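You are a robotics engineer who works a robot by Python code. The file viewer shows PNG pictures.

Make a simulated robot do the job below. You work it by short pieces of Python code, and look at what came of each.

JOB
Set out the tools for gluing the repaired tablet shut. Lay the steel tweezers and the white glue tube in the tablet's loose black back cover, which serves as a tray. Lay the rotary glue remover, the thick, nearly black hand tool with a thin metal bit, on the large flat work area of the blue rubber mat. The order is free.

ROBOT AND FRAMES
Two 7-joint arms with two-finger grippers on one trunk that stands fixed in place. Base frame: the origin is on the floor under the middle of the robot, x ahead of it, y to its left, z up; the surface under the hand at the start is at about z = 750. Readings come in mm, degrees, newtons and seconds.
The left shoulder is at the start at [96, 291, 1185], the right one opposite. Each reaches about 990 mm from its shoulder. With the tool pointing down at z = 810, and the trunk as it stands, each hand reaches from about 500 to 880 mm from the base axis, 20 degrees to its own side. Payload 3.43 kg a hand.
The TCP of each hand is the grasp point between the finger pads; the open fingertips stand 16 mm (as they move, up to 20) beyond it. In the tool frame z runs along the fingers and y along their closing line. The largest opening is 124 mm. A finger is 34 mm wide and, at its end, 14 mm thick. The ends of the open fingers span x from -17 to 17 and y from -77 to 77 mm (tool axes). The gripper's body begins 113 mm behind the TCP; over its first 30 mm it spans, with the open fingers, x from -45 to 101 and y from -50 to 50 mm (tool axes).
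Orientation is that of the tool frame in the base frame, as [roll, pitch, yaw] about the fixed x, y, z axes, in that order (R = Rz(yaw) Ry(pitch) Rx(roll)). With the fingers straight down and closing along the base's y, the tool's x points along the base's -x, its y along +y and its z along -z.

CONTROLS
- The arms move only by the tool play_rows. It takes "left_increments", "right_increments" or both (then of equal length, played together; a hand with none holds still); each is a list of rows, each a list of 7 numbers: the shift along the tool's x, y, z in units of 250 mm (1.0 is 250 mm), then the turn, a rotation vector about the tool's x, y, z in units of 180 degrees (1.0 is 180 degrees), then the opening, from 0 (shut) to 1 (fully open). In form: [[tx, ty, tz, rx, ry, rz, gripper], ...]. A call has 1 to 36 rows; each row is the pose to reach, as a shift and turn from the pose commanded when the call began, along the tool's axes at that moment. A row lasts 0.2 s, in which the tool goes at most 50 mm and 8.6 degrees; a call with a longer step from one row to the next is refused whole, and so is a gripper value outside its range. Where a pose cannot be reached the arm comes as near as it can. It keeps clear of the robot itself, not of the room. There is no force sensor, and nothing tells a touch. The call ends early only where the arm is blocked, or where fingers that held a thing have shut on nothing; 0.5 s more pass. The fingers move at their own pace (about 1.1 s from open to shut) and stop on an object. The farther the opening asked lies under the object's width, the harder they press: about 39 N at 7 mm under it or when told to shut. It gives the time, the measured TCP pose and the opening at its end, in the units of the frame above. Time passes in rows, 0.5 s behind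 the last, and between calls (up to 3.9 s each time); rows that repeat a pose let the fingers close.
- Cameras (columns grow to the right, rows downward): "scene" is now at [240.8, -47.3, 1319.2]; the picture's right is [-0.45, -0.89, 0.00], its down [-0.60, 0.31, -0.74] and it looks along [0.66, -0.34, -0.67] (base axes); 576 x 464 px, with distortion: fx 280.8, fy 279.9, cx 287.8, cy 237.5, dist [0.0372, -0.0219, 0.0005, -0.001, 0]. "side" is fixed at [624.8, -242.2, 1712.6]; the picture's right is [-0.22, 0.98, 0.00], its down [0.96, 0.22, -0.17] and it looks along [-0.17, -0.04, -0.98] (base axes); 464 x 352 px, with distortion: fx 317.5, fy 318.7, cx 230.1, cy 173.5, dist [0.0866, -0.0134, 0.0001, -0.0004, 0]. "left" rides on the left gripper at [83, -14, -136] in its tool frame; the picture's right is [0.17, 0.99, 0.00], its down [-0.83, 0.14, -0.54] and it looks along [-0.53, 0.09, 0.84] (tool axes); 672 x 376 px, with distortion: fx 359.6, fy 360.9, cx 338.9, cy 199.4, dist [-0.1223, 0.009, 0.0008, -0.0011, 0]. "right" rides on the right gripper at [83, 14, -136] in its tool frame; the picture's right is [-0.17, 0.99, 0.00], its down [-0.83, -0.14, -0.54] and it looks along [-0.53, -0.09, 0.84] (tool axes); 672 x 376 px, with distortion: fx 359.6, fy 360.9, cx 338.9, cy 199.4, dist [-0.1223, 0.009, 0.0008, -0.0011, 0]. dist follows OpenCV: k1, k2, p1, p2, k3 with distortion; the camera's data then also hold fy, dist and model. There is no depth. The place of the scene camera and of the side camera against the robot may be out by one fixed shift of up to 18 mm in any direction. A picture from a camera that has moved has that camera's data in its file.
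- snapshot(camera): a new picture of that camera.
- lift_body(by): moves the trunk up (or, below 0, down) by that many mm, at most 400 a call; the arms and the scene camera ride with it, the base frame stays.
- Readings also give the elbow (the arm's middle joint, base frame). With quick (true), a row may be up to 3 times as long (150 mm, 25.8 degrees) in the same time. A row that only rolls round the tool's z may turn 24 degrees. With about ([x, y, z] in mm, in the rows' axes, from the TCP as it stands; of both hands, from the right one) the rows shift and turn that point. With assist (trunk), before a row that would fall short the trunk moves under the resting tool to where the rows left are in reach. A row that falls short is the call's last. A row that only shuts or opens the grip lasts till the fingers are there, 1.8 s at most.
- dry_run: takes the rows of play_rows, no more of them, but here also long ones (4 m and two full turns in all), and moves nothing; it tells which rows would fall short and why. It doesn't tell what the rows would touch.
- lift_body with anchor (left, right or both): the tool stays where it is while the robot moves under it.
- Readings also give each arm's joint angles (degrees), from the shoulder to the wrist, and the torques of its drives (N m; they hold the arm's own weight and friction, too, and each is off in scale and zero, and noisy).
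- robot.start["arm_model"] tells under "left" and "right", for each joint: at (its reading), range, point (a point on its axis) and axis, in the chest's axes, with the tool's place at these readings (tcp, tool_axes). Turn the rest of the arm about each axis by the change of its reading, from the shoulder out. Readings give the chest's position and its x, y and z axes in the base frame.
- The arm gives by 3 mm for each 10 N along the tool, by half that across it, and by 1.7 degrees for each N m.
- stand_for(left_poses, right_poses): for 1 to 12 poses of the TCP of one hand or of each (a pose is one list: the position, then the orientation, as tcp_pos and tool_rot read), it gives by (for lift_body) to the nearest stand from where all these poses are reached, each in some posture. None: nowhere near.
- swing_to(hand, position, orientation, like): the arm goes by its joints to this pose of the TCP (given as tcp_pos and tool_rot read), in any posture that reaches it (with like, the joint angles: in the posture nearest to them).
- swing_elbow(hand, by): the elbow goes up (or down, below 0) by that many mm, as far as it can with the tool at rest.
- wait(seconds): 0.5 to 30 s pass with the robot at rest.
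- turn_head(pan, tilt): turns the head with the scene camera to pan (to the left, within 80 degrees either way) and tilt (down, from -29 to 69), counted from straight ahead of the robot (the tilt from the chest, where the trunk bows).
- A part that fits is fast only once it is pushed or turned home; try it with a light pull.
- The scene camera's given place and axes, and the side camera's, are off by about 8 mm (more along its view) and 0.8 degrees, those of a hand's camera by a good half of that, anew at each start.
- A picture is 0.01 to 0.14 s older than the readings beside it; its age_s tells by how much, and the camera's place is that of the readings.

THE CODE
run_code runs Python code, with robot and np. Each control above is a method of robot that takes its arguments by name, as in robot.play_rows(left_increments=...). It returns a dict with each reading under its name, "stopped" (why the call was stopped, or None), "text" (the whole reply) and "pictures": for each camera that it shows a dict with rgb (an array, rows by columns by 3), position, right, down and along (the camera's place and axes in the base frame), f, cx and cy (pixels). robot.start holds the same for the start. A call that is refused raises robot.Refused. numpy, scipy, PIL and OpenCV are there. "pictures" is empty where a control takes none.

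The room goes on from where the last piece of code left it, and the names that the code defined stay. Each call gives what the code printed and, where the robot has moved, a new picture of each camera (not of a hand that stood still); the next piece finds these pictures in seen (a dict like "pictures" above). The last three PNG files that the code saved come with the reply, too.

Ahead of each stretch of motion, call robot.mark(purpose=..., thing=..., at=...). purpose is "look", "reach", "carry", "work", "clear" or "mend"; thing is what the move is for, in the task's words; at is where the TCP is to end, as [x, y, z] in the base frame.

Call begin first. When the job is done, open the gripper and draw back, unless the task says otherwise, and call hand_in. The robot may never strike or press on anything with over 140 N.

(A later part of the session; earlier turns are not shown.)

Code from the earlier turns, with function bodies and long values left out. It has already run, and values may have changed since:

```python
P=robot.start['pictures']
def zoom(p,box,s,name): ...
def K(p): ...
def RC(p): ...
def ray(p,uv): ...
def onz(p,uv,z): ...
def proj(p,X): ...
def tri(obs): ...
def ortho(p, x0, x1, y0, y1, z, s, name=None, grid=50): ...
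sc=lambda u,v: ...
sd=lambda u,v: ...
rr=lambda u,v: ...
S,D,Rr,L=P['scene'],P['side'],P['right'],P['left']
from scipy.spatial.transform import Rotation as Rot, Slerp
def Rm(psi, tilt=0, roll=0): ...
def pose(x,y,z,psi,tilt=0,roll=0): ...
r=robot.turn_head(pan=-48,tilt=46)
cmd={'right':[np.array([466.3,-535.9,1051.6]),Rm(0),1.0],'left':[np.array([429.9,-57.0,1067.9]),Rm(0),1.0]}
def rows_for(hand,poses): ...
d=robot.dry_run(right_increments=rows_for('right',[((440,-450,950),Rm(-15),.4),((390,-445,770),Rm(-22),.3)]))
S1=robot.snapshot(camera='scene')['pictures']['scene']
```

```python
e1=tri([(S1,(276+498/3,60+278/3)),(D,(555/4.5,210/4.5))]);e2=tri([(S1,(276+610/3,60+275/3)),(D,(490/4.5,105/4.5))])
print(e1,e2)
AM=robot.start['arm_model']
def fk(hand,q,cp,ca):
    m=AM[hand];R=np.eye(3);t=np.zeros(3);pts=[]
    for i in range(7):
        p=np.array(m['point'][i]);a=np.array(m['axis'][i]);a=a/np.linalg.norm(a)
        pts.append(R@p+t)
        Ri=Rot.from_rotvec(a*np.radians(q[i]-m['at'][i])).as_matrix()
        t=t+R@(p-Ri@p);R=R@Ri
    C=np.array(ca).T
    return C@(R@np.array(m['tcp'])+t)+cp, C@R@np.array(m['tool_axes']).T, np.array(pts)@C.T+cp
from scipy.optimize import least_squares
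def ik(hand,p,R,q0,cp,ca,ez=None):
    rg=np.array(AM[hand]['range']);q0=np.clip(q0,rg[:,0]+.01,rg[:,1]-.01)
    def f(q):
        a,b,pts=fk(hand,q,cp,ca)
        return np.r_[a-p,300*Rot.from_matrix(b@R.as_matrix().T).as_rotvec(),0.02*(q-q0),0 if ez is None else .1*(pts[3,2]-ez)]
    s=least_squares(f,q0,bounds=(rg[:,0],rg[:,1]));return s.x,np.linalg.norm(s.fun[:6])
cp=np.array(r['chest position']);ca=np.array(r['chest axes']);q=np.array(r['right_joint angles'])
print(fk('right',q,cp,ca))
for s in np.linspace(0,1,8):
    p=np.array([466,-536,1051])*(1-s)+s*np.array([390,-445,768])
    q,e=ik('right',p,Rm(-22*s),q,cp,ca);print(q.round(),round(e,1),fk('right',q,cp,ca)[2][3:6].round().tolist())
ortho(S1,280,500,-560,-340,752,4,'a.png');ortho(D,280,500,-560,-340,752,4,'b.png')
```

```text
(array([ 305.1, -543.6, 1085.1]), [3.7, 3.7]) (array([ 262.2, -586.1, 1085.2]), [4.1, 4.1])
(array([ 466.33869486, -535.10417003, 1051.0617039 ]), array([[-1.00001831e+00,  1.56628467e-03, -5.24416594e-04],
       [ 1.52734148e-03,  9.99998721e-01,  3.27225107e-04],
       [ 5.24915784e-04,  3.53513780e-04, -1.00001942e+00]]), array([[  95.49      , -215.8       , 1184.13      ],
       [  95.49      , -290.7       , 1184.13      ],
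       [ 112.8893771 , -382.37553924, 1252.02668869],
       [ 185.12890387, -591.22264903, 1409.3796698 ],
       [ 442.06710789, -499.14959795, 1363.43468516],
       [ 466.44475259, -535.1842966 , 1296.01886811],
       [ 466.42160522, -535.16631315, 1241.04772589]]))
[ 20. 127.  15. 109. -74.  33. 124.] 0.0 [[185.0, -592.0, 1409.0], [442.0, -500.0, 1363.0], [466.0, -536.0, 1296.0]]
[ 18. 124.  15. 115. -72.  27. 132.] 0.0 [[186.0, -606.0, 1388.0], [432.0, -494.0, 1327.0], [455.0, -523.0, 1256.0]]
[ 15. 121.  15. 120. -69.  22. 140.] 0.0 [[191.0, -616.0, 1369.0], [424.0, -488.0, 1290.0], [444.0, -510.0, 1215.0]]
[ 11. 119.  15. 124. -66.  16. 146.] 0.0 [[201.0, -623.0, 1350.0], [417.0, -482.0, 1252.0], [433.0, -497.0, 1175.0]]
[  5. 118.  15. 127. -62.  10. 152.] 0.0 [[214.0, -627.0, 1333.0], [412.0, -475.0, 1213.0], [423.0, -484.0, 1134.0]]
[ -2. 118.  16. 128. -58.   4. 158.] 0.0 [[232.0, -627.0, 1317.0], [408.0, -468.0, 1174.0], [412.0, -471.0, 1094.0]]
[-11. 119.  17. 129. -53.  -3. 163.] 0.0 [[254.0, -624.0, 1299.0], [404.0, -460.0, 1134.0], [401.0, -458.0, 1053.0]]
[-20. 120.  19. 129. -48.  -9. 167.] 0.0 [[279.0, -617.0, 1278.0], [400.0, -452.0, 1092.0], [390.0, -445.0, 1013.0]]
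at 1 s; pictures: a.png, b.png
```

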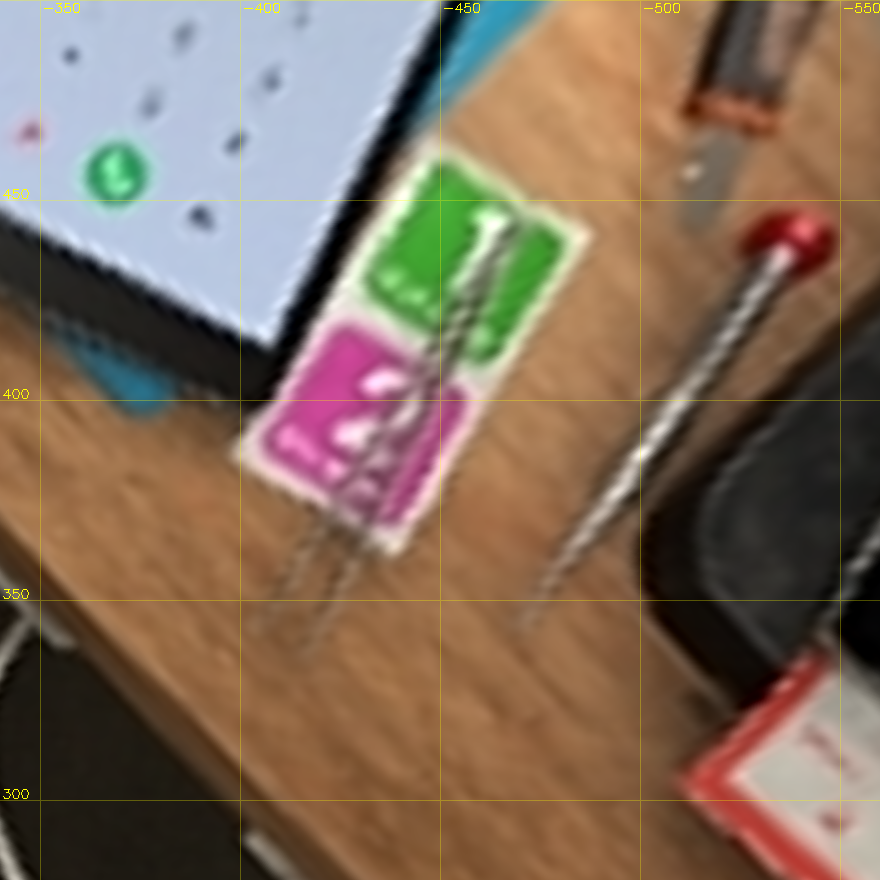

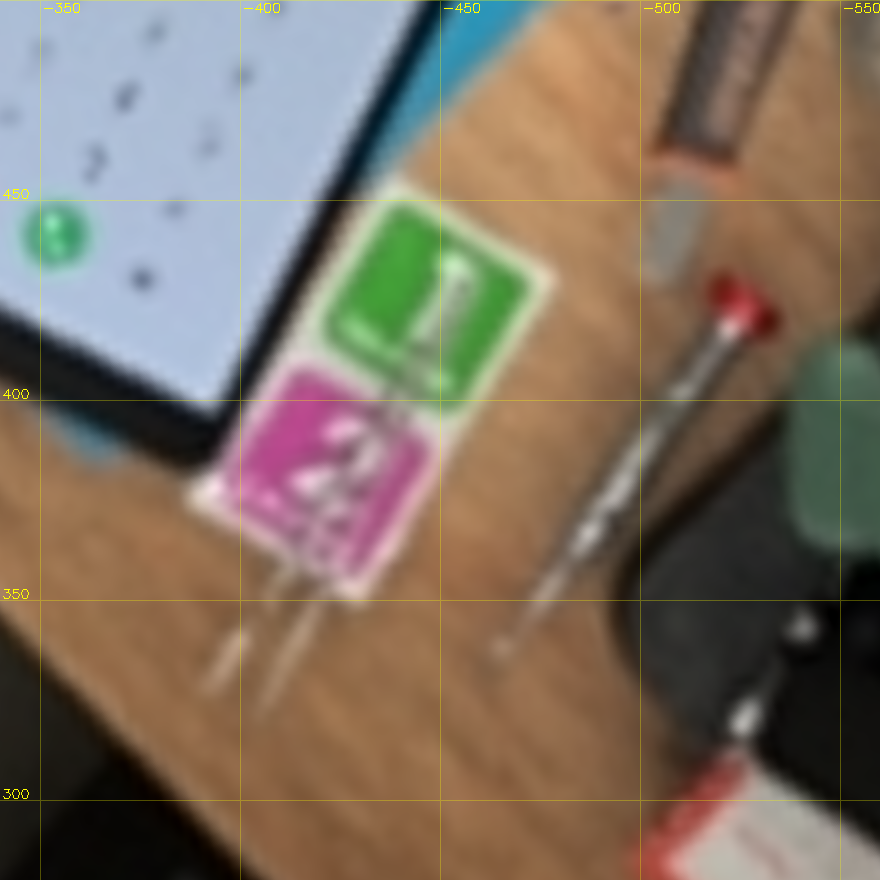

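```python
E=[np.array([305,-544,1085.]),np.array([262,-586,1085.])]
def segd(a,b,p):
    t=np.clip((p-a)@(b-a)/((b-a)@(b-a)),0,1);return np.linalg.norm(a+t*(b-a)-p)
def clr(q,cp,ca):
    t,R,pts=fk('right',q,cp,ca); ch=[pts[2],pts[3],pts[4],pts[5],t]
    return [round(min(segd(ch[i],ch[i+1],e) for e in E)) for i in range(4)]
qg=q.copy()
for tilt,roll in [(0,0),(-10,0),(0,-5),(-10,-5)]:
    print('tilt',tilt,'roll',roll)
    for ez in (1240,1280,1310,1340,1360):
        qq,e=ik('right',np.array([395,-443,768.]),Rm(-28,tilt,roll),qg,cp,ca,ez);print(ez,qq.round(),round(e,1),fk('right',qq,cp,ca)[2][3:6].round().tolist(),clr(qq,cp,ca))
```

```text
tilt 0 roll 0
1240 [-28. 114.  33. 128. -58. -10. 172.] 0.0 [[262.0, -635.0, 1240.0], [406.0, -451.0, 1092.0], [395.0, -443.0, 1013.0]] [150, 82, 137, 153]
1280 [-23. 118.  24. 128. -52.  -9. 172.] 1.6 [[272.0, -625.0, 1263.0], [405.0, -452.0, 1092.0], [395.0, -445.0, 1013.0]] [168, 91, 135, 152]
1310 [-21. 120.  20. 128. -49.  -8. 172.] 3.0 [[278.0, -618.0, 1275.0], [404.0, -453.0, 1092.0], [395.0, -446.0, 1013.0]] [178, 96, 134, 151]
1340 [-19. 122.  17. 128. -46.  -8. 172.] 4.2 [[284.0, -612.0, 1285.0], [403.0, -454.0, 1092.0], [395.0, -447.0, 1013.0]] [187, 99, 133, 150]
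1360 [-19. 123.  15. 128. -44.  -7. 172.] 5.0 [[287.0, -608.0, 1292.0], [403.0, -455.0, 1092.0], [395.0, -448.0, 1013.0]] [192, 102, 132, 150]
tilt -10 roll 0
1240 [-31. 116.  35. 120. -59.   5. 167.] 0.0 [[275.0, -628.0, 1240.0], [440.0, -465.0, 1089.0], [433.0, -463.0, 1009.0]] [149, 95, 156, 169]
1280 [-23. 123.  21. 120. -48.   7. 169.] 0.0 [[296.0, -606.0, 1280.0], [438.0, -464.0, 1089.0], [433.0, -463.0, 1009.0]] [183, 113, 155, 169]
1310 [-19. 130.  11. 121. -39.   8. 172.] 0.0 [[317.0, -581.0, 1310.0], [436.0, -463.0, 1089.0], [433.0, -463.0, 1009.0]] [204, 127, 154, 169]
1340 [-19. 132.   9. 121. -36.   9. 172.] 0.7 [[322.0, -574.0, 1317.0], [435.0, -463.0, 1090.0], [432.0, -464.0, 1009.0]] [209, 130, 153, 169]
1360 [-19. 132.   8. 121. -35.   9. 172.] 1.3 [[323.0, -572.0, 1319.0], [435.0, -464.0, 1090.0], [432.0, -464.0, 1009.0]] [211, 130, 152, 168]
tilt 0 roll -5
1240 [-52. 111.  65. 126. -76. -11. 172.] 9.2 [[258.0, -641.0, 1181.0], [423.0, -438.0, 1089.0], [407.0, -434.0, 1011.0]] [101, 61, 157, 167]
1280 [-44. 112.  54. 126. -71. -10. 172.] 10.6 [[264.0, -638.0, 1201.0], [422.0, -439.0, 1090.0], [407.0, -435.0, 1011.0]] [117, 71, 156, 166]
1310 [-39. 113.  48. 126. -68. -10. 172.] 11.6 [[268.0, -635.0, 1214.0], [421.0, -440.0, 1090.0], [407.0, -437.0, 1011.0]] [127, 78, 155, 165]
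1340 [-35. 115.  42. 126. -65.  -9. 172.] 12.7 [[272.0, -631.0, 1226.0], [420.0, -441.0, 1090.0], [407.0, -438.0, 1011.0]] [137, 84, 153, 165]
1360 [-33. 116.  39. 126. -63.  -9. 172.] 13.4 [[275.0, -629.0, 1233.0], [420.0, -441.0, 1090.0], [407.0, -438.0, 1011.0]] [143, 87, 153, 164]
tilt -10 roll -5
1240 [-34. 120.  39. 119. -63.   4. 171.] 0.0 [[300.0, -613.0, 1241.0], [453.0, -441.0, 1088.0], [442.0, -444.0, 1008.0]] [150, 108, 178, 186]
1280 [-30. 123.  31. 120. -58.   5. 172.] 1.1 [[308.0, -604.0, 1260.0], [452.0, -442.0, 1088.0], [443.0, -446.0, 1008.0]] [166, 118, 178, 186]
1310 [-28. 124.  29. 120. -56.   6. 172.] 2.3 [[311.0, -601.0, 1266.0], [452.0, -443.0, 1088.0], [443.0, -447.0, 1008.0]] [171, 121, 177, 185]
1340 [-27. 125.  27. 120. -55.   6. 172.] 3.4 [[313.0, -598.0, 1271.0], [452.0, -444.0, 1088.0], [443.0, -448.0, 1008.0]] [175, 124, 176, 185]
1360 [-27. 126.  26. 120. -54.   7. 172.] 4.1 [[314.0, -596.0, 1275.0], [451.0, -444.0, 1088.0], [443.0, -448.0, 1008.0]] [177, 126, 176, 185]
at 1 s; pictures: none, as the robot has not moved
```

```python
q0=np.array(r['right_joint angles'])
def track(q,a,b,n=12,cp=cp,ca=ca,show=False):
    for s in np.linspace(0,1,n+1)[1:]:
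        v=np.array(a,float)*(1-s)+s*np.array(b,float)
        q,e=ik('right',v[:3],Rm(*v[3:]),q,cp,ca)
        if show or s==1: print(v.round(),q.round(),round(e,1),fk('right',q,cp,ca)[2][3].round(),clr(q,cp,ca))
    return q
st=(466,-536,1051,0,0)
for b in [(620,-290,775,-25,0),(620,-290,775,-25,-10),(705,-135,770,-62,0),(705,-135,770,-62,10),(705,-135,770,28,0),(705,-135,770,28,15),(705,-135,770,118,0),(705,-135,770,118,15),(820,-352,775,13,0),(820,-352,775,13,10),(820,-352,775,13,20),(820,-352,775,13,30),(590,-335,775,-25,20),(395,-443,768,152,0)]:
    track(q0,st,b)
    print('   ',robot.dry_run(right_increments=rows_for('right',[((500,-430,950),Rm(b[3]/2,b[4]/2),.4),(b[:3],Rm(*b[3:]),.3)]))['text'])
```

```text
[ 620. -290.  775.  -25.    0.] [-53. 147.  68.  87. -70.   4. 169.] 0.0 [ 435. -475. 1191.] [160, 181, 403, 410]
    every row is in reach
[ 620. -290.  775.  -25.  -10.] [-63. 147.  86.  75. -84.   5. 157.] 8.6 [ 433. -473. 1141.] [137, 157, 417, 420]
    right hand would fall short: row 2 (row 2: joint 2, 5 at its end (1 is at the shoulder); short by 21.0 mm and 1.0 degrees; another posture of the arm reaches the last pose; with assist the robot looks for a place from which the rows are in reach)
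[ 705. -135.  770.  -62.    0.] [-66. 147.  92.  71. -70.   3. 172.] 166.0 [ 431. -473. 1127.] [131, 150, 419, 443]
    right hand would fall short: row 1, 2 (row 1: joint 7 at its end (1 is at the shoulder); short by 5.0 mm and 1.0 degrees; another posture of the arm reaches the last pose; with assist the robot looks for a place from which the rows are in reach)
[ 705. -135.  770.  -62.   10.] [-66. 147.  92.  75. -69.  -6. 172.] 182.7 [ 431. -473. 1126.] [131, 150, 419, 443]
    right hand would fall short: row 1, 2 (row 1: joint 7 at its end (1 is at the shoulder); short by 16.0 mm and 3.0 degrees; another posture of the arm reaches the last pose; with assist the robot looks for a place from which the rows are in reach)
[ 705. -135.  770.   28.    0.] [-66. 147.  90.  88. -69.  -9. 114.] 110.6 [ 431. -473. 1125.] [130, 150, 414, 438]
    right hand would fall short: row 2 (row 2: joint 2, 5 at its end (1 is at the shoulder); short by 180.0 mm and 7.0 degrees; another posture of the arm reaches the last pose; with assist the robot looks for a place from which the rows are in reach)
[ 705. -135.  770.   28.   15.] [-66. 147.  87.  90. -59. -15. 114.] 61.0 [ 430. -473. 1123.] [130, 149, 410, 444]
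    right hand would fall short: row 2 (row 2: joint 2 at its end (1 is at the shoulder); short by 110.0 mm and 5.0 degrees; another posture of the arm reaches the last pose; with assist the robot looks for a place from which the rows are in reach)
[ 705. -135.  770.  118.    0.] [-66. 147.  90.  88. -69.  -9.  24.] 110.6 [ 431. -473. 1125.] [130, 150, 414, 438]
    right hand would fall short: row 2 (row 2: joint 2, 5 at its end (1 is at the shoulder); short by 180.0 mm and 27.0 degrees; another posture of the arm reaches the last pose; with assist the robot looks for a place from which the rows are in reach)
[ 705. -135.  770.  118.   15.] [-65. 147.  88.  81. -64.   6.  21.] 93.3 [ 431. -473. 1129.] [132, 151, 415, 445]
    right hand would fall short: row 2 (row 2: joint 2 at its end (1 is at the shoulder); short by 138.0 mm and 21.0 degrees; another posture of the arm reaches the last pose; with assist the robot looks for a place from which the rows are in reach)
[ 820. -352.  775.   13.    0.] [-63. 147.  87.  56. -69.  -2. 100.] 90.4 [ 433. -473. 1143.] [137, 157, 418, 439]
    right hand would fall short: row 2 (row 2: joint 2, 5 at its end (1 is at the shoulder); short by 147.0 mm and 2.0 degrees; the last pose is in reach with the trunk moved by -50.0 mm; with assist the robot looks for a place from which the rows are in reach)
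[ 820. -352.  775.   13.   10.] [-64. 147.  88.  56. -64.  -4.  99.] 53.6 [ 432. -473. 1135.] [134, 154, 417, 445]
    right hand would fall short: row 2 (row 2: joint 2 at its end (1 is at the shoulder); short by 93.0 mm and 2.0 degrees; another posture of the arm reaches the last pose; with assist the robot looks for a place from which the rows are in reach)
[ 820. -352.  775.   13.   20.] [-66. 147.  89.  56. -58.  -7.  98.] 17.8 [ 431. -473. 1125.] [130, 150, 415, 452]
    right hand would fall short: row 2 (row 2: joint 2 at its end (1 is at the shoulder); short by 32.0 mm and 1.0 degrees; another posture of the arm reaches the last pose; with assist the robot looks for a place from which the rows are in reach)
[ 820. -352.  775.   13.   30.] [-53. 147.  54.  67. -32.   1. 119.] 0.0 [ 433. -478. 1185.] [155, 175, 390, 439]
    every row is in reach
[ 590. -335.  775.  -25.   20.] [-66. 133.  85. 108. -77. -29. 172.] 17.4 [ 377. -550. 1132.] [69, 86, 314, 326]
    right hand would fall short: row 2 (row 2: joint 5, 7 at its end (1 is at the shoulder); short by 88.0 mm and 7.0 degrees; another posture of the arm reaches the last pose; with assist the robot looks for a place from which the rows are in reach)
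[ 395. -443.  768.  152.    0.] [-18. 126.  12. 128. -41.  -8.  -6.] 0.0 [ 300. -596. 1302.] [200, 110, 137, 153]
    every row is in reach
at 1 s; pictures: scene, side
```

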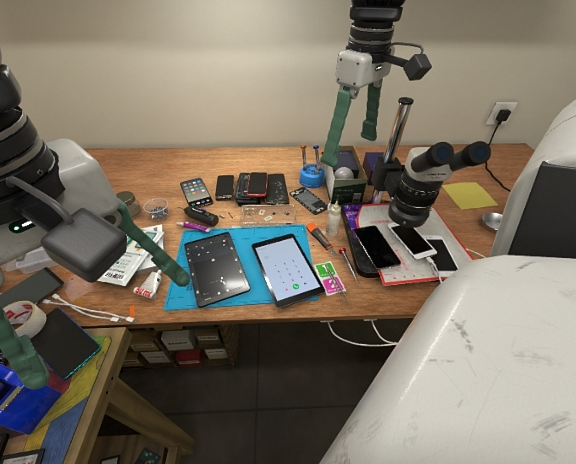

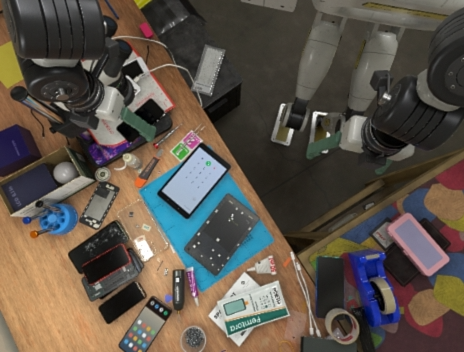

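```python
rng=np.random.default_rng(0)
def marg(q,hand='right'):
    rg=np.array(AM[hand]['range']);return np.minimum(q-rg[:,0],rg[:,1]-q)
def ikm(hand,p,R,q0,cp,ca,m=20):
    rg=np.array(AM[hand]['range']);q0=np.clip(q0,rg[:,0]+.01,rg[:,1]-.01)
    def f(q):
        a,b,pts=fk(hand,q,cp,ca)
        return np.r_[a-p,300*Rot.from_matrix(b@R.as_matrix().T).as_rotvec(),0.001*(q-q0),0.03*np.maximum(0,m-marg(q,hand))]
    s=least_squares(f,q0,bounds=(rg[:,0],rg[:,1]),max_nfev=60);return s.x,np.linalg.norm(s.fun[:6])
def allik(b,cp,ca,hand='right',n=14):
    rg=np.array(AM[hand]['range']);res=[];best=1e9
    for i in range(n):
        q,e=ikm(hand,np.array(b[:3],float),Rm(*b[3:]),rng.uniform(rg[:,0],rg[:,1]),cp,ca);best=min(best,e)
        if e<2 and all(np.abs(q-x).max()>35 for x in res): res.append(q)
    print(b,'best',round(best,1))
    for q in res: print('    ',q.round(),'m',marg(q,hand).min().round(),fk(hand,q,cp,ca)[2][3].round(),clr(q,cp,ca) if hand=='right' else '')
    return res
import time;t=time.time()
for b in [(395,-443,768,-28,0),(620,-290,775,-25,0),(705,-135,770,-62,0),(705,-135,770,118,0),(820,-352,775,13,0),(820,-352,775,13,12),(590,-335,775,-25,0)]:
    allik(b,cp,ca)
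print(time.time()-t)
```

```text
(395, -443, 768, -28, 0) best 0.0
     [ 139.  -12.  129.  128.   53.   -9. -170.] m 2.0 [ 470. -238. 1262.] [318, 141, 140, 153]
     [-34. 111.  42. 128. -63. -10. 171.] m 1.0 [ 252. -642. 1220.] [136, 72, 137, 153]
(620, -290, 775, -25, 0) best 0.0
     [ 126.   33. -110.   87.  -71.    3.  169.] m 3.0 [ 434. -477. 1187.] [156, 178, 404, 410]
     [-53. 147.  69.  87. -71.   3. 169.] m 0.0 [ 434. -476. 1190.] [159, 180, 404, 410]
(705, -135, 770, -62, 0) best 0.0
     [  77.   -8.  -17.   67.   16. -110.   65.] m 5.0 [ 375. -227.  925.] [294, 362, 529, 576]
     [ 128.    3. -124.   55.  -63.   22. -151.] m 21.0 [ 481. -281. 1193.] [275, 334, 567, 576]
(705, -135, 770, 118, 0) best 0.0
     [ 129.    2. -127.   56.  -61.   24.   30.] m 20.0 [ 481. -280. 1197.] [277, 337, 566, 576]
     [  76.   -8.  -16.   67.   14. -110. -114.] m 5.0 [ 374. -226.  925.] [295, 363, 527, 576]
(820, -352, 775, 13, 0) best 2.1
(820, -352, 775, 13, 12) best 0.0
     [ 87.   5.   9.  47. -21. -89.  -2.] m 26.0 [ 421. -330.  981.] [231, 265, 431, 504]
     [ 120.    1.  123.   22.   63.   21. -136.] m 20.0 [ 478. -325. 1141.] [250, 285, 462, 504]
     [108.  14. -31.  13. -65. -49.  50.] m 11.0 [ 465. -369. 1106.] [206, 238, 447, 504]
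     [104.  -4.  29.  22.  63. -63. -86.] m 19.0 [ 467. -280. 1080.] [265, 310, 502, 504]
(590, -335, 775, -25, 0) best 0.0
     [ 128.   41. -112.   94.  -70.    1.  168.] m 4.0 [ 406. -520. 1192.] [131, 149, 353, 359]
     [-51. 139.  66.  95. -69.   2. 169.] m 3.0 [ 407. -519. 1198.] [136, 154, 353, 359]
8.489918231964111
at 1 s; pictures: none, as the robot has not moved
```

```python
ql=np.array(r['left_joint angles'])
def trk(hand,q,a,b,n=10,cp=cp,ca=ca,show=False):
    worst=0
    for s in np.linspace(0,1,n+1)[1:]:
        v=np.array(a,float)*(1-s)+s*np.array(b,float)
        q,e=ikm(hand,v[:3],Rm(*v[3:]),q,cp,ca);worst=max(worst,e)
        if show or s==1: print(v.round(),q.round(),round(e,1),round(worst,1),fk(hand,q,cp,ca)[2][3].round(),clr(q,cp,ca) if hand=='right' else '')
    return q
def dry(hand,a,*bs,n=6):
    ps=[]
    for b in bs:
        for s in np.linspace(0,1,n+1)[1:]:
            v=np.array(a,float)*(1-s)+s*np.array(b,float);ps.append((v[:3],Rm(*v[3:]),.5))
        a=b
    print('    ',robot.dry_run(**{hand+'_increments':rows_for(hand,ps)})['text'])
sl=(430,-57,1068,0,0)
for b,c in [((705,-135,770,-62,20),(610,-240,775,-62,20)),((705,-135,770,118,-20),(610,-240,775,118,-20)),((705,-135,770,118,-30),(610,-240,775,118,-30)),((705,-135,770,118,-25),(670,-270,775,130,-25))]:
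    q=trk('left',ql,sl,b);trk('left',q,b,c);dry('left',sl,b,c)
for t in (22,25,28):
    a=(600,-260,800,155,0);b=(815,-352,770,193,-t);c=(600,-340,772,155,-t)
    q=trk('right',q0,st,a);q=trk('right',q,a,b);trk('right',q,b,c);dry('right',st,a,b,c)
```

```text
[ 705. -135.  770.  -62.   20.] [ 155.  -23. -147.   91.  -13.    1. -172.] 245.7 245.7 [ 406.  125. 1342.] 
[ 610. -240.  775.  -62.   20.] [ 155.  -23. -147.   86.    1.   14. -172.] 231.3 242.6 [ 407.  125. 1340.] 
     left hand would fall short: row 1, 2, 3, 4, 5, 6, 7, 8, 9, 10, 11, 12 (row 1: the arm would meet the robot's body; short by 6.0 mm and 1.0 degrees; no clear posture reaches the last pose from here; it does with the tool turned by [-5.0, -14.0, 4.0] degrees about the base axes; with assist the robot looks for a place from which the rows are in reach)
[ 705. -135.  770.  118.  -20.] [ 119.  -17. -113.   37.  -53.   15.  -89.] 0.0 0.0 [ 452.  148. 1143.] 
[ 610. -240.  775.  118.  -20.] [109. -23. -86.  42. -65. -16. -95.] 6.6 6.6 [ 427.  111. 1101.] 
     left hand would fall short: row 6, 7, 8, 9, 10, 11, 12 (row 6: the arm would meet the robot's body; short by 35.0 mm and 10.0 degrees; no clear posture reaches the last pose from here; it does with the tool turned by [-5.0, -14.0, 4.0] degrees about the base axes; with assist the robot looks for a place from which the rows are in reach)
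[ 705. -135.  770.  118.  -30.] [111.  -5. -93.  53. -51.  -6. -99.] 0.0 0.0 [ 467.  227. 1098.] 
[ 610. -240.  775.  118.  -30.] [106. -14. -85.  57. -56. -21. -93.] 0.0 0.0 [ 443.  166. 1071.] 
     every row is in reach
[ 705. -135.  770.  118.  -25.] [ 113.  -10.  -94.   44.  -56.   -2. -100.] 0.0 0.0 [ 461.  192. 1111.] 
[ 670. -270.  775.  130.  -25.] [ 101.  -23.  -68.   37.  -55.  -35. -106.] 29.2 29.2 [ 415.  114. 1061.] 
     left hand would fall short: row 7, 9, 10, 11, 12 (row 7: the arm would meet the robot's body; short by 20.0 mm and 2.0 degrees; no clear posture reaches the last pose from here; it does with the tool turned by [-4.0, -28.0, 9.0] degrees about the base axes; with assist the robot looks for a place from which the rows are in reach)
[ 600. -260.  800.  155.    0.] [-54. 147.  76.  93. -77.   1.  -5.] 0.0 0.0 [ 435. -474. 1186.] [157, 179, 409, 411]
[ 815. -352.  770.  193.  -22.] [-66. 147.  88.  57. -56.  -7. -81.] 8.0 8.0 [ 430. -473. 1124.] [130, 149, 414, 453]
[ 600. -340.  772.  155.  -22.] [-50. 139.  61. 110. -65. -26.   2.] 0.0 0.0 [ 405. -522. 1200.] [136, 154, 325, 333]
     right hand would fall short: row 8, 9, 10, 11, 12, 15 (row 8: joint 1, 2, 5 at its end (1 is at the shoulder); short by 11.0 mm and 2.0 degrees; another posture of the arm reaches the last pose; with assist the robot looks for a place from which the rows are in reach)
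[ 600. -260.  800.  155.    0.] [-54. 147.  76.  93. -77.   1.  -5.] 0.0 0.0 [ 435. -474. 1186.] [157, 179, 409, 411]
[ 815. -352.  770.  193.  -25.] [-61. 147.  75.  60. -48.  -2. -74.] 0.0 0.1 [ 433. -474. 1146.] [138, 158, 410, 452]
[ 600. -340.  772.  155.  -25.] [-50. 140.  60. 112. -66. -30.   4.] 0.0 0.0 [ 407. -519. 1198.] [136, 154, 324, 332]
     right hand would fall short: row 10, 15 (row 10: joint 2 at its end (1 is at the shoulder); short by 39.0 mm and 350.0 degrees; another posture of the arm reaches the last pose; with assist the robot looks for a place from which the rows are in reach)
[ 600. -260.  800.  155.    0.] [-54. 147.  76.  93. -77.   1.  -5.] 0.0 0.0 [ 435. -474. 1186.] [157, 179, 409, 411]
[ 815. -352.  770.  193.  -28.] [-55. 147.  60.  66. -37.   1. -65.] 0.0 0.0 [ 433. -479. 1173.] [149, 168, 395, 442]
[ 600. -340.  772.  155.  -28.] [-51. 140.  59. 113. -66. -35.   7.] 0.0 0.0 [ 409. -515. 1197.] [138, 156, 324, 331]
     right hand would fall short: row 10, 15 (row 10: joint 2 at its end (1 is at the shoulder); short by 38.0 mm and 338.0 degrees; another posture of the arm reaches the last pose; with assist the robot looks for a place from which the rows are in reach)
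at 1 s; pictures: scene, side
```

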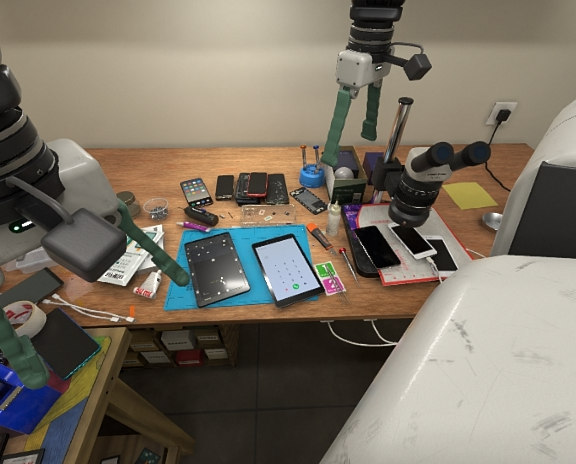

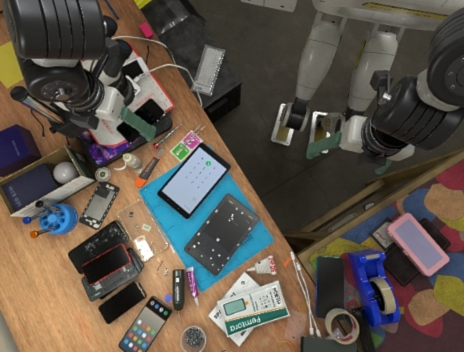

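```python
from scipy.interpolate import PchipInterpolator
cur={'right':np.array([466.3,-535.9,1051.6,0,0,124.]),'left':np.array([429.9,-57.0,1067.9,0,0,124.])}
def plan(hand,wps,v=40,w=8.0,n=None):
    W=np.array([cur[hand]]+[list(x) for x in wps],float)
    def cost(a,b): return max(np.linalg.norm(a[:3]-b[:3])/v,np.hypot(a[3]-b[3],a[4]-b[4])/w,abs(a[5]-b[5])/25,1e-6)
    s=np.r_[0,np.cumsum([cost(W[i],W[i+1]) for i in range(len(W)-1)])]
    F=PchipInterpolator(s,W)(np.linspace(0,s[-1],600))
    c=np.r_[0,np.cumsum([cost(F[i],F[i+1]) for i in range(599)])]
    N=n or int(np.ceil(c[-1]+1.6))
    wt=np.ones(N)
    if N>=4: wt[0]=.45;wt[-1]=.3;wt[-2]=.7
    elif N>1: wt[-1]=.6
    u=np.cumsum(wt)/wt.sum()*c[-1]
    return np.stack([np.interp(u,c,F[:,k]) for k in range(6)],1)
def torows(hand,T):
    cmd[hand]=[cur[hand][:3].copy(),Rm(cur[hand][3],cur[hand][4]),1]
    return rows_for(hand,[(t[:3],Rm(t[3],t[4]),t[5]/124) for t in T])
log=[]
def go(right=None,left=None,v=40,w=8.0,dryonly=False):
    global last
    H={h:x for h,x in (('right',right),('left',left)) if x}
    n=max(len(plan(h,x,v,w)) for h,x in H.items())
    T={h:plan(h,x,v,w,n) for h,x in H.items()}
    a={h+'_increments':torows(h,t) for h,t in T.items()}
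    d=robot.dry_run(**a)['text'];print(n,'rows;',d)
    if dryonly or not d.startswith('every'): return T
    last=robot.play_rows(**a);log.append(last)
    for h in H:
        cur[h]=T[h][-1].copy()
        print(h,last['stopped'],*[(k,last[h+'_'+k]) for k in ('tcp_pos','tool_rot','gripper_width','joint angles','joint torques','elbow')],last['chest position'],sep='\n ')
    return T
def grip(hand,mm):
    global last
    last=robot.play_rows(**{hand+'_increments':[[0,0,0,0,0,0,mm/124]]});cur[hand][5]=mm;log.append(last)
    print(last['stopped'],last[hand+'_tcp_pos'],last[hand+'_tool_rot'],last[hand+'_gripper_width'],last[hand+'_joint torques'])
wp=[(458,-460,1010,50,0,90),(425,-442,920,120,0,50),(400,-446,850,152,0,40)]
T=go(right=wp,dryonly=True)['right'];q=q0
ok=True
for t in T:
    q,e=ikm('right',t[:3],Rm(t[3],t[4]),q,cp,ca);cam=t[:3]+Rm(t[3],t[4]).apply([90,14,-145])
    c=clr(q,cp,ca);dc=np.linalg.norm(cam-E[0]);ok&=(min(c)>100 and dc>75)
    print(t.round(),c,dc.round())
if ok:
    robot.mark(purpose="reach",thing="steel tweezers",at=[400,-446,850])
    go(right=wp)
```

```text
21 rows; every row is in reach
[ 466. -529. 1049.    4.    0.  121.] [299, 303, 265, 162] 132.0
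[ 465. -513. 1044.   11.    0.  116.] [297, 300, 261, 163] 128.0
[ 464. -498. 1038.   19.    0.  110.] [295, 297, 258, 166] 124.0
[ 463. -485. 1031.   27.    0.  105.] [292, 293, 255, 169] 120.0
[ 461. -474. 1025.   35.    0.  100.] [289, 289, 252, 172] 117.0
[ 460. -465. 1017.   43.    0.   95.] [286, 285, 248, 174] 114.0
[ 458. -460. 1010.   50.    0.   90.] [283, 279, 243, 175] 112.0
[ 456. -456. 1002.   58.    0.   85.] [280, 274, 238, 174] 112.0
[ 453. -453.  993.   66.    0.   80.] [277, 267, 232, 174] 113.0
[ 450. -450.  984.   74.    0.   75.] [274, 261, 225, 172] 116.0
[ 446. -448.  975.   82.    0.   70.] [270, 253, 218, 171] 120.0
[ 442. -446.  965.   89.    0.   65.] [265, 245, 210, 169] 125.0
[ 438. -444.  955.   97.    0.   61.] [260, 236, 202, 166] 132.0
[ 434. -443.  943.  105.    0.   57.] [254, 226, 194, 164] 139.0
[ 429. -442.  931.  113.    0.   53.] [247, 216, 185, 161] 147.0
[ 425. -442.  919.  121.    0.   50.] [240, 204, 176, 157] 156.0
[ 419. -442.  904.  129.    0.   47.] [232, 191, 166, 153] 165.0
[ 413. -443.  887.  136.    0.   44.] [221, 176, 155, 148] 174.0
[ 407. -444.  869.  144.    0.   42.] [210, 158, 145, 142] 185.0
[ 402. -445.  856.  150.    0.   41.] [201, 146, 139, 138] 192.0
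[ 400. -446.  850.  152.    0.   40.] [197, 140, 137, 136] 195.0
21 rows; every row is in reach
right
 None
 ('tcp_pos', [398.6, -446.2, 851.0])
 ('tool_rot', [-179.7, 0.1, -28.2])
 ('gripper_width', 41.7)
 ('joint angles', [-0.8, 126.0, 9.4, 132.6, -48.3, 2.9, -3.8])
 ('joint torques', [12.77, 11.43, 5.63, -0.86, 0.1, -0.08, 0.07])
 ('elbow', [252.7, -597.4, 1355.7])
 [78.9, 0.4, 1195.4]
at 6 s; pictures: scene, right, side
```

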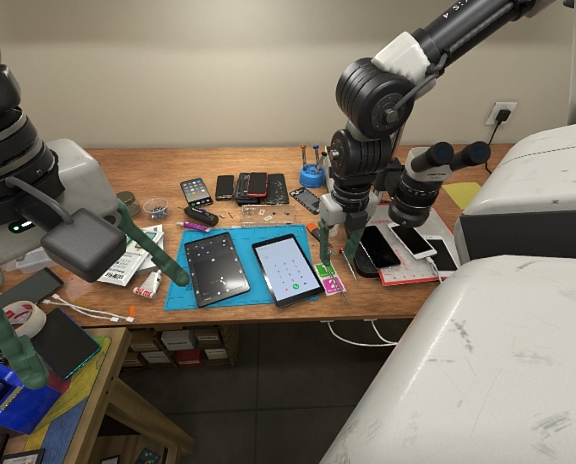

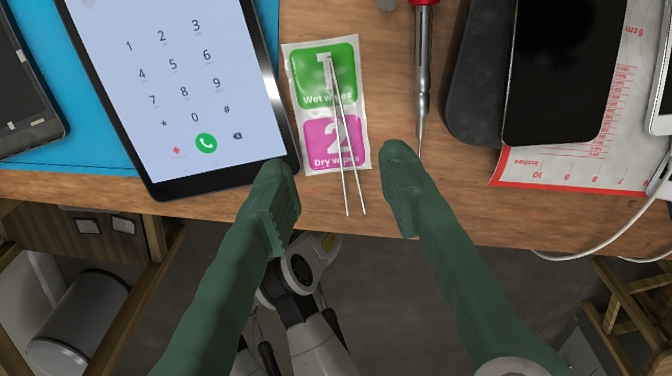

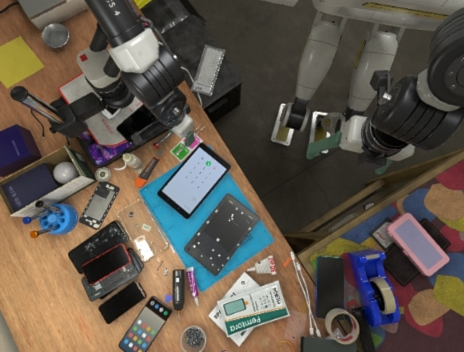

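```python
R1=seen['right'];S2=seen['scene'];D2=seen['side'];r1=last
zoom(R1,(240,20,440,240),5,'a.png')
zoom(Rr,(310,0,510,100),6,'b.png')
zoom(L,(0,0,150,120),7,'c.png')
print({k:v for k,v in R1.items() if k!='rgb'})
def tcp(rr_,h): return np.array(rr_[h+'_tcp_pos']),Rot.from_euler('xyz',rr_[h+'_tool_rot'],degrees=True)
for pic,rd in ((R1,r1),(Rr,robot.start)):
    p,R=tcp(rd,'right');print(R.inv().apply(pic['position']-p),R.inv().apply(RC(pic)))
p,R=tcp(r1,'right')
print((proj(R1,p+R.apply([[0,0,0],[0,21,19],[0,-21,19],[0,0,19]]))-[240,20]+.5)*5)
```

```text
{'position': array([ 466.6, -498.8,  987.8]), 'right': array([-0.6129, -0.7901, -0.0032]), 'down': array([-0.6655,  0.5141,  0.541 ]), 'along': array([-0.4258,  0.3338, -0.841 ]), 'f': 359.6, 'cx': 338.9, 'cy': 199.4, 'fy': 360.9, 'dist': array([-0.1223,  0.009 ,  0.0008, -0.0011,  0.    ]), 'model': 'radial', 'age_s': 0.032}
[  84.54591492   13.50586104 -137.02036341] [[-0.16678269  0.98594899 -0.00167132]
 [-0.83038875 -0.14141874 -0.53881844]
 [-0.53152782 -0.08855739  0.8424042 ]]
[  83.5   16.5 -137.9] [[-1.649e-01  9.863e-01 -9.000e-04]
 [-8.313e-01 -1.395e-01 -5.382e-01]
 [-5.309e-01 -8.800e-02  8.429e-01]]
[[503.18384821 880.36662131]
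 [713.52496612 746.76867076]
 [295.08063843 809.35271165]
 [502.29281985 778.14040584]]
at 6 s; pictures: a.png, b.png, c.png
```

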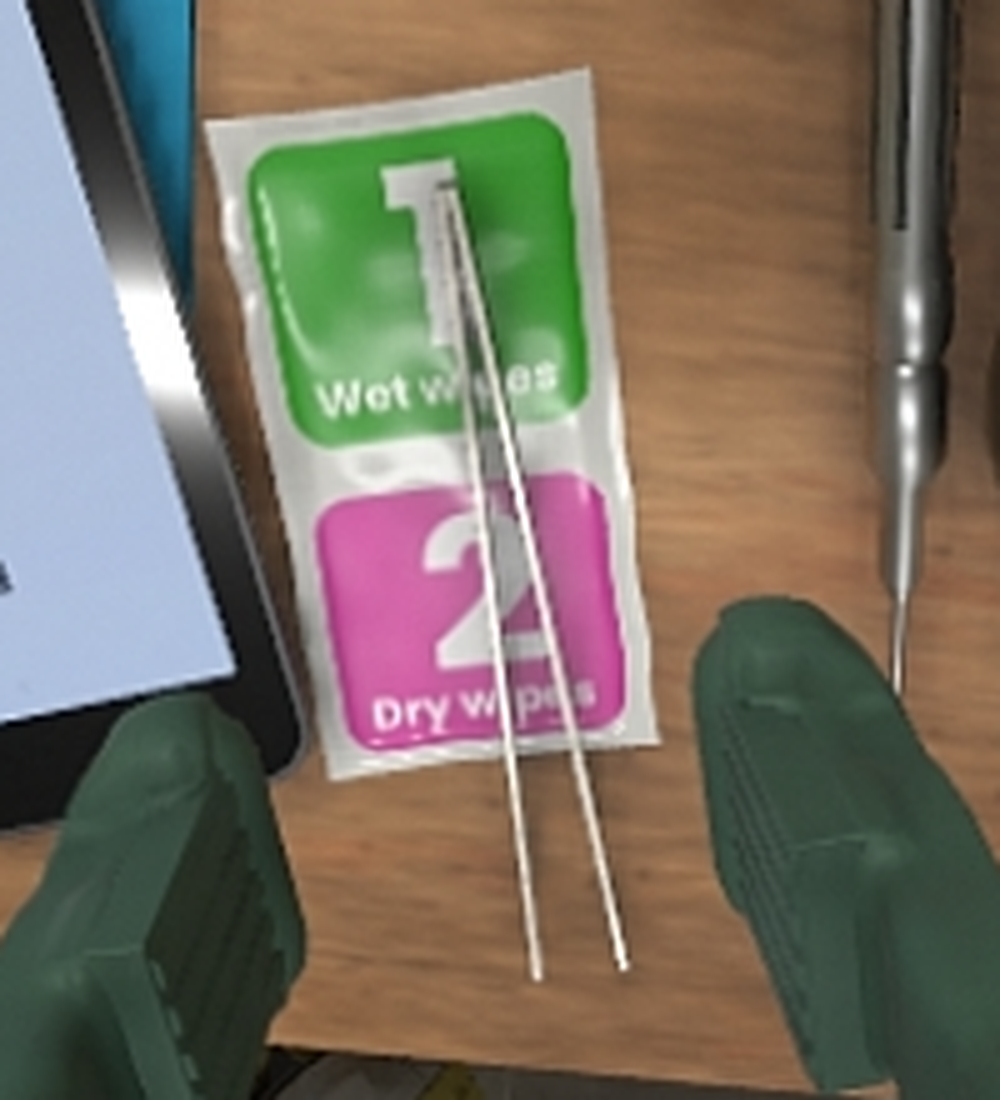

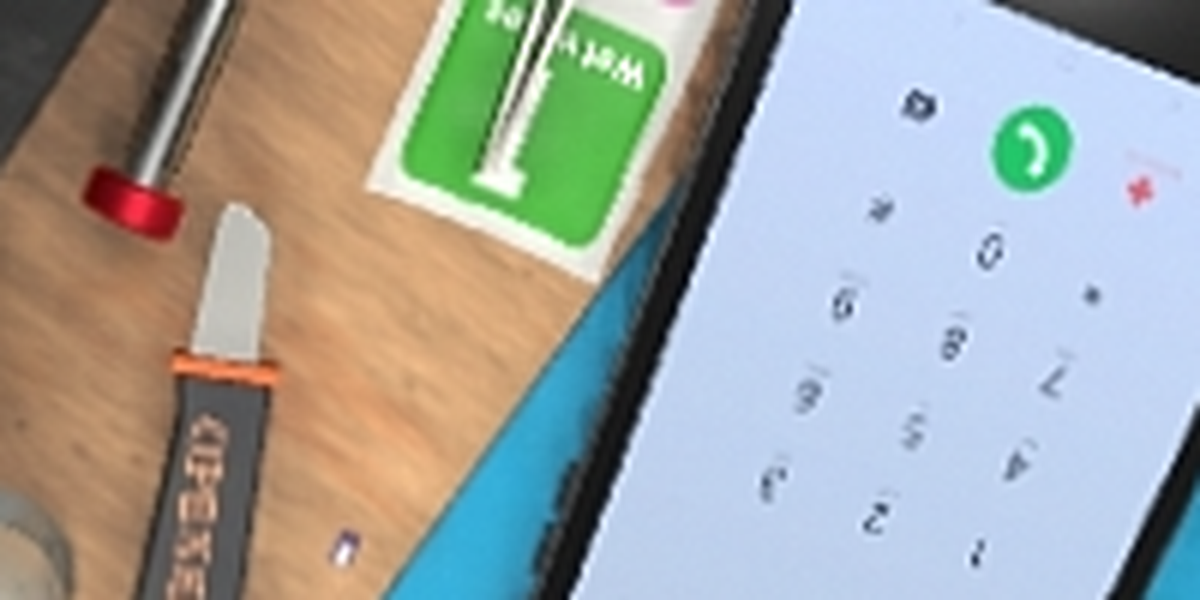

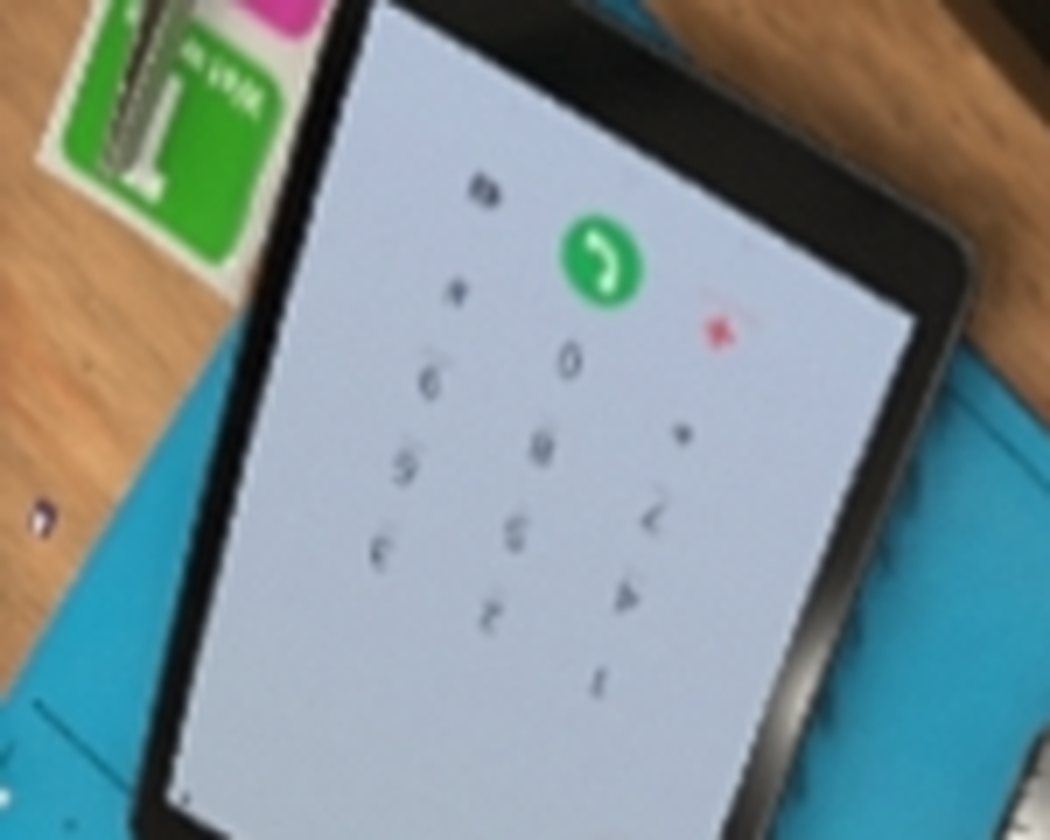

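```python
def Z(x0,y0,s): return lambda u,v:(x0+(u+.5)/s-.5,y0+(v+.5)/s-.5)
za,zb,zc=Z(240,20,5),Z(310,0,6),Z(0,0,7)
pics={'R0':(Rr,'r'),'R1':(R1,'r'),'L0':(L,'l'),'S0':(S,'s'),'D0':(D,'d')}
def cen(p,uv,w=6):
    u,v=int(round(uv[0])),int(round(uv[1]));a=p['rgb'][v-w:v+w+1,u-w:u+w+1,2].astype(float)
    d=np.clip(np.percentile(a,85)-a-18,0,None);yy,xx=np.mgrid[-w:w+1,-w:w+1];return (u+(d*xx).sum()/d.sum(),v+(d*yy).sum()/d.sum())
obs={}
for nm,a,b,c in [('cross',(176,150),(1140,191),(718,332)),('star',(163,123),(1092,295),(682,434)),('hash',(227,109),(880,210),(455,293)),('one',(129,46),(978,553),(599,683)),('three',(195,24),(772,485),(380,552)),('bs',(237,136),(918,105),(485,190))]:
    obs[nm]={'R1':cen(R1,a,8),'R0':cen(Rr,zb(*b)),'L0':cen(L,zc(*c))}
obs['pA']={'R1':za(589,68),'R0':zb(365,188),'L0':zc(37,158)}
obs['pB']={'R1':za(205,122),'R0':zb(598,282),'L0':zc(237,305)}
obs['one_l']={'R1':za(382,168),'R0':zb(518,199),'L0':zc(160,204)}
obs['matFR']={'S0':sc(894,363),'D0':sd(175,362),'R0':rr(125,440)}
obs['matNL']={'S0':sc(285,541),'D0':sd(785,592),'R0':rr(1016,413),'L0':(271,186)}
obs['green']={'S0':sc(800,612),'D0':sd(488,241),'R0':zb(1032,149),'L0':zc(601,261),'R1':cen(R1,(206,143),13)}
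obs['cdot']={'S0':sc(496,406),'D0':sd(531,583),'R0':rr(702,522)}
def adj(p,x):
    q=dict(p);M=RC(p);q['position']=p['position']+M.T@x[:3];M2=Rot.from_rotvec(np.radians(x[3:])).as_matrix()@M
    q['right'],q['down'],q['along']=M2;return q
def ba():
    global C
    cams=sorted({c for _,c in pics.values()});pk=list(pics);ok=list(obs)
    X0=np.array([tri([(pics[k][0],uv) for k,uv in obs[o].items()])[0] for o in ok])
    sg={'r':[2.7]*3+[.3]*3,'l':[2.7]*3+[.3]*3,'s':[10]*3+[.6]*3,'d':[10]*3+[.6]*3}
    nc,n_=len(cams),len(pk)
    def un(x):
        a=x[:6*nc].reshape(-1,6);b=x[6*nc:6*(nc+n_)].reshape(-1,6);X=x[6*(nc+n_):].reshape(-1,3)
        return a,b,X,{k:adj(pics[k][0],a[cams.index(pics[k][1])]+b[i]) for i,k in enumerate(pk)}
    def f(x):
        a,b,X,C=un(x);res=[(a/np.array([sg[c] for c in cams])).ravel(),(b/np.array([.7]*3+[.1]*3)).ravel()]
        for i,o in enumerate(ok):
            for k,uv in obs[o].items(): res.append((proj(C[k],X[i])[0]-uv)/.5)
        return np.concatenate(res)
    s=least_squares(f,np.r_[np.zeros(6*(nc+n_)),X0.ravel()],loss='soft_l1',f_scale=2)
    a,b,X,C=un(s.x);sd_=np.sqrt(np.diag(np.linalg.inv(s.jac.T@s.jac)))[6*(nc+n_):].reshape(-1,3)
    print(dict(zip(cams,a.round(2).tolist())),'rms',np.sqrt(np.mean(s.fun**2)).round(2))
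    for i,o in enumerate(ok): print(o,X[i].round(1),sd_[i].round(1),max(np.abs(proj(C[k],X[i])[0]-uv).max() for k,uv in obs[o].items()).round(1))
ba()
for z in (753,757,761):
    print(z,[onz(C['R1'],za(*u),z).round(1) for u in ((447,187),(537,980),(625,970))],onz(C['L0'],zc(104,170),z).round(1),onz(C['L0'],zc(128,175),z).round(1),onz(C['R0'],zb(497,150),z).round(1))
p,R=tcp(r1,'right')
print((proj(C['R1'],p+R.apply([[0,0,0],[0,21,19],[0,-21,19],[0,0,19]]))-[240,20]+.5)*5)
ortho(C['R1'],310,480,-520,-370,757,6,'a.png',grid=10)
zoom(S2,(300,210,380,310),10,'b.png')
```

```text
{'d': [-5.36, -0.1, 7.03, -0.01, 0.43, 0.55], 'l': [0.53, -0.34, 2.86, 0.08, -0.32, 0.03], 'r': [0.01, -0.53, -3.46, -0.15, 0.08, -0.34], 's': [3.26, -1.56, -12.85, 0.28, -0.02, 0.36]} rms 0.35
cross [ 458.  -343.2  760.2] [1.  1.3 3.5] 0.1
star [ 476.9 -352.5  760.1] [1.  1.3 3.5] 0.2
hash [ 455.2 -394.2  760.2] [0.9 1.1 3.5] 0.1
one [ 525.4 -376.3  760.6] [1.1 1.2 3.6] 0.1
three [ 504.4 -418.7  761. ] [1.  1.1 3.6] 0.1
bs [ 437.2 -386.1  760.2] [0.9 1.1 3.5] 0.1
pA [ 437.6 -490.5  751.4] [0.8 0.8 3.9] 0.5
pB [ 462.5 -448.5  751.7] [0.9 0.9 3.7] 0.3
one_l [ 444.3 -462.4  752.3] [0.8 0.9 3.8] 0.2
matFR [ 573.2 -547.9  754.9] [1.9 1.3 5. ] 0.1
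matNL [ 625.  -121.5  754.1] [2.3 2.5 4. ] 0.3
green [ 447.7 -364.6  760. ] [0.9 1.2 3.5] 0.3
cdot [ 658.9 -282.7  756.2] [2.2 1.9 4.2] 0.3
753 [array([ 437.4, -467.5,  753. ]), array([ 333. , -401.9,  753. ]), array([ 325.8, -414.2,  753. ])] [ 438.5 -473.5  753. ] [ 439.3 -468.   753. ] [ 434.8 -465.2  753. ]
757 [array([ 437.9, -468.1,  757. ]), array([ 335.3, -403.5,  757. ]), array([ 328.2, -415.7,  757. ])] [ 437.7 -469.9  757. ] [ 438.5 -464.5  757. ] [ 434.3 -465.7  757. ]
761 [array([ 438.4, -468.6,  761. ]), array([ 337.6, -405.2,  761. ]), array([ 330.6, -417.1,  761. ])] [ 436.9 -466.3  761. ] [ 437.7 -460.9  761. ] [ 433.8 -466.2  761. ]
[[505.3549702  891.65988149]
 [710.81826567 758.9096604 ]
 [300.9026002  822.58436496]
 [503.91055933 790.8589994 ]]
at 6 s; pictures: a.png, b.png
```

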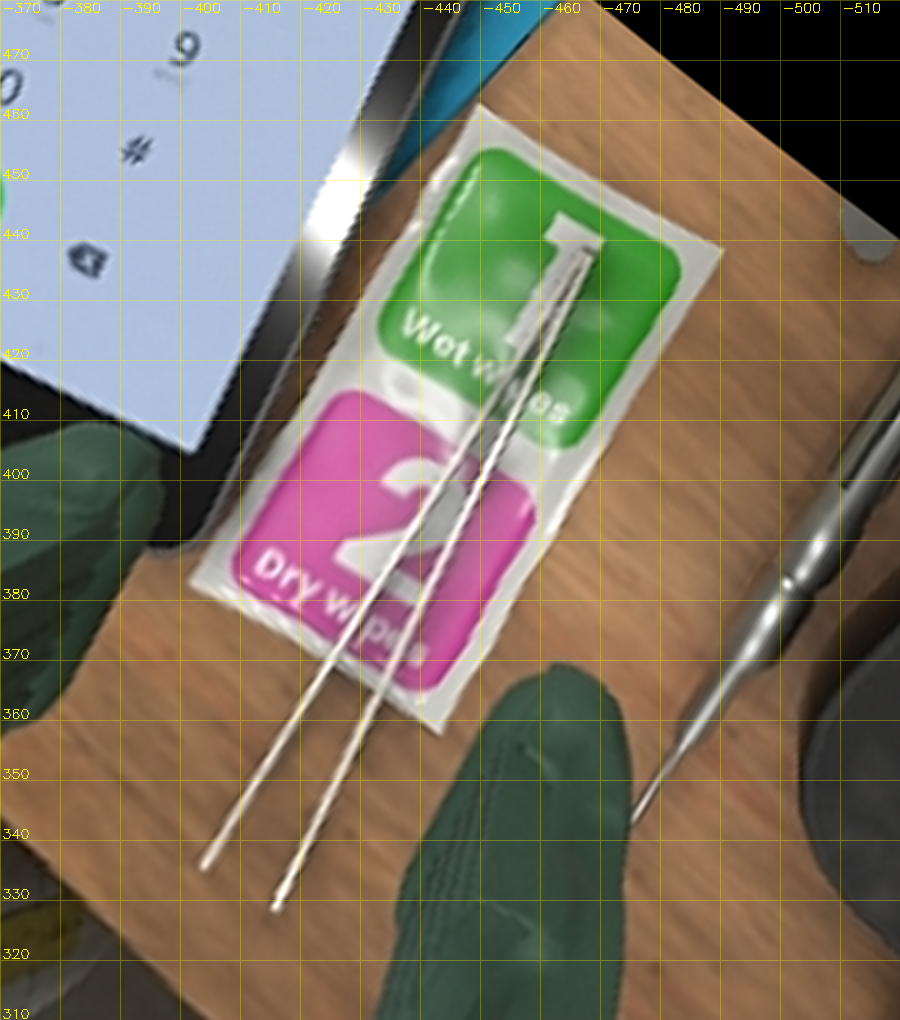

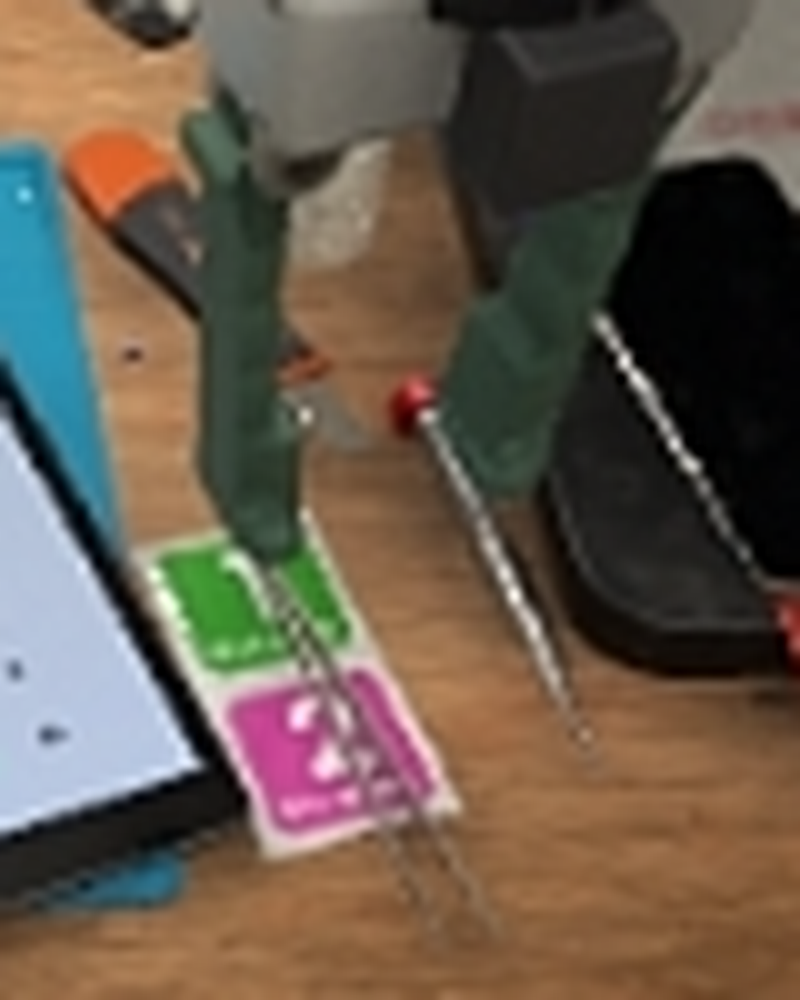

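```python
robot.mark(purpose="reach",thing="steel tweezers",at=[396.5,-445.8,776])
go(right=[(397,-445.8,805,151.2,0,24),(396.5,-445.8,776,151.2,0,24)],v=22)
R2=last['pictures']['right'] if 'right' in last['pictures'] else robot.snapshot(camera='right')['pictures']['right'];r2=last
zoom(R2,(240,60,440,280),5,'a.png')
S3=robot.snapshot(camera='scene')['pictures']['scene']
zoom(S3,(295,230,375,310),10,'b.png')
```

```text
5 rows; every row is in reach
right
 None
 ('tcp_pos', [396.9, -444.9, 774.9])
 ('tool_rot', [-179.9, 0.2, -28.7])
 ('gripper_width', 24.5)
 ('joint angles', [-16.5, 126.0, 11.8, 128.6, -41.7, -6.3, -5.5])
 ('joint torques', [15.09, 8.25, 5.64, 0.92, 0.12, -0.16, -0.05])
 ('elbow', [294.2, -599.1, 1308.4])
 [78.8, 0.3, 1195.4]
at 7 s; pictures: scene, right, side, a.png, b.png
```

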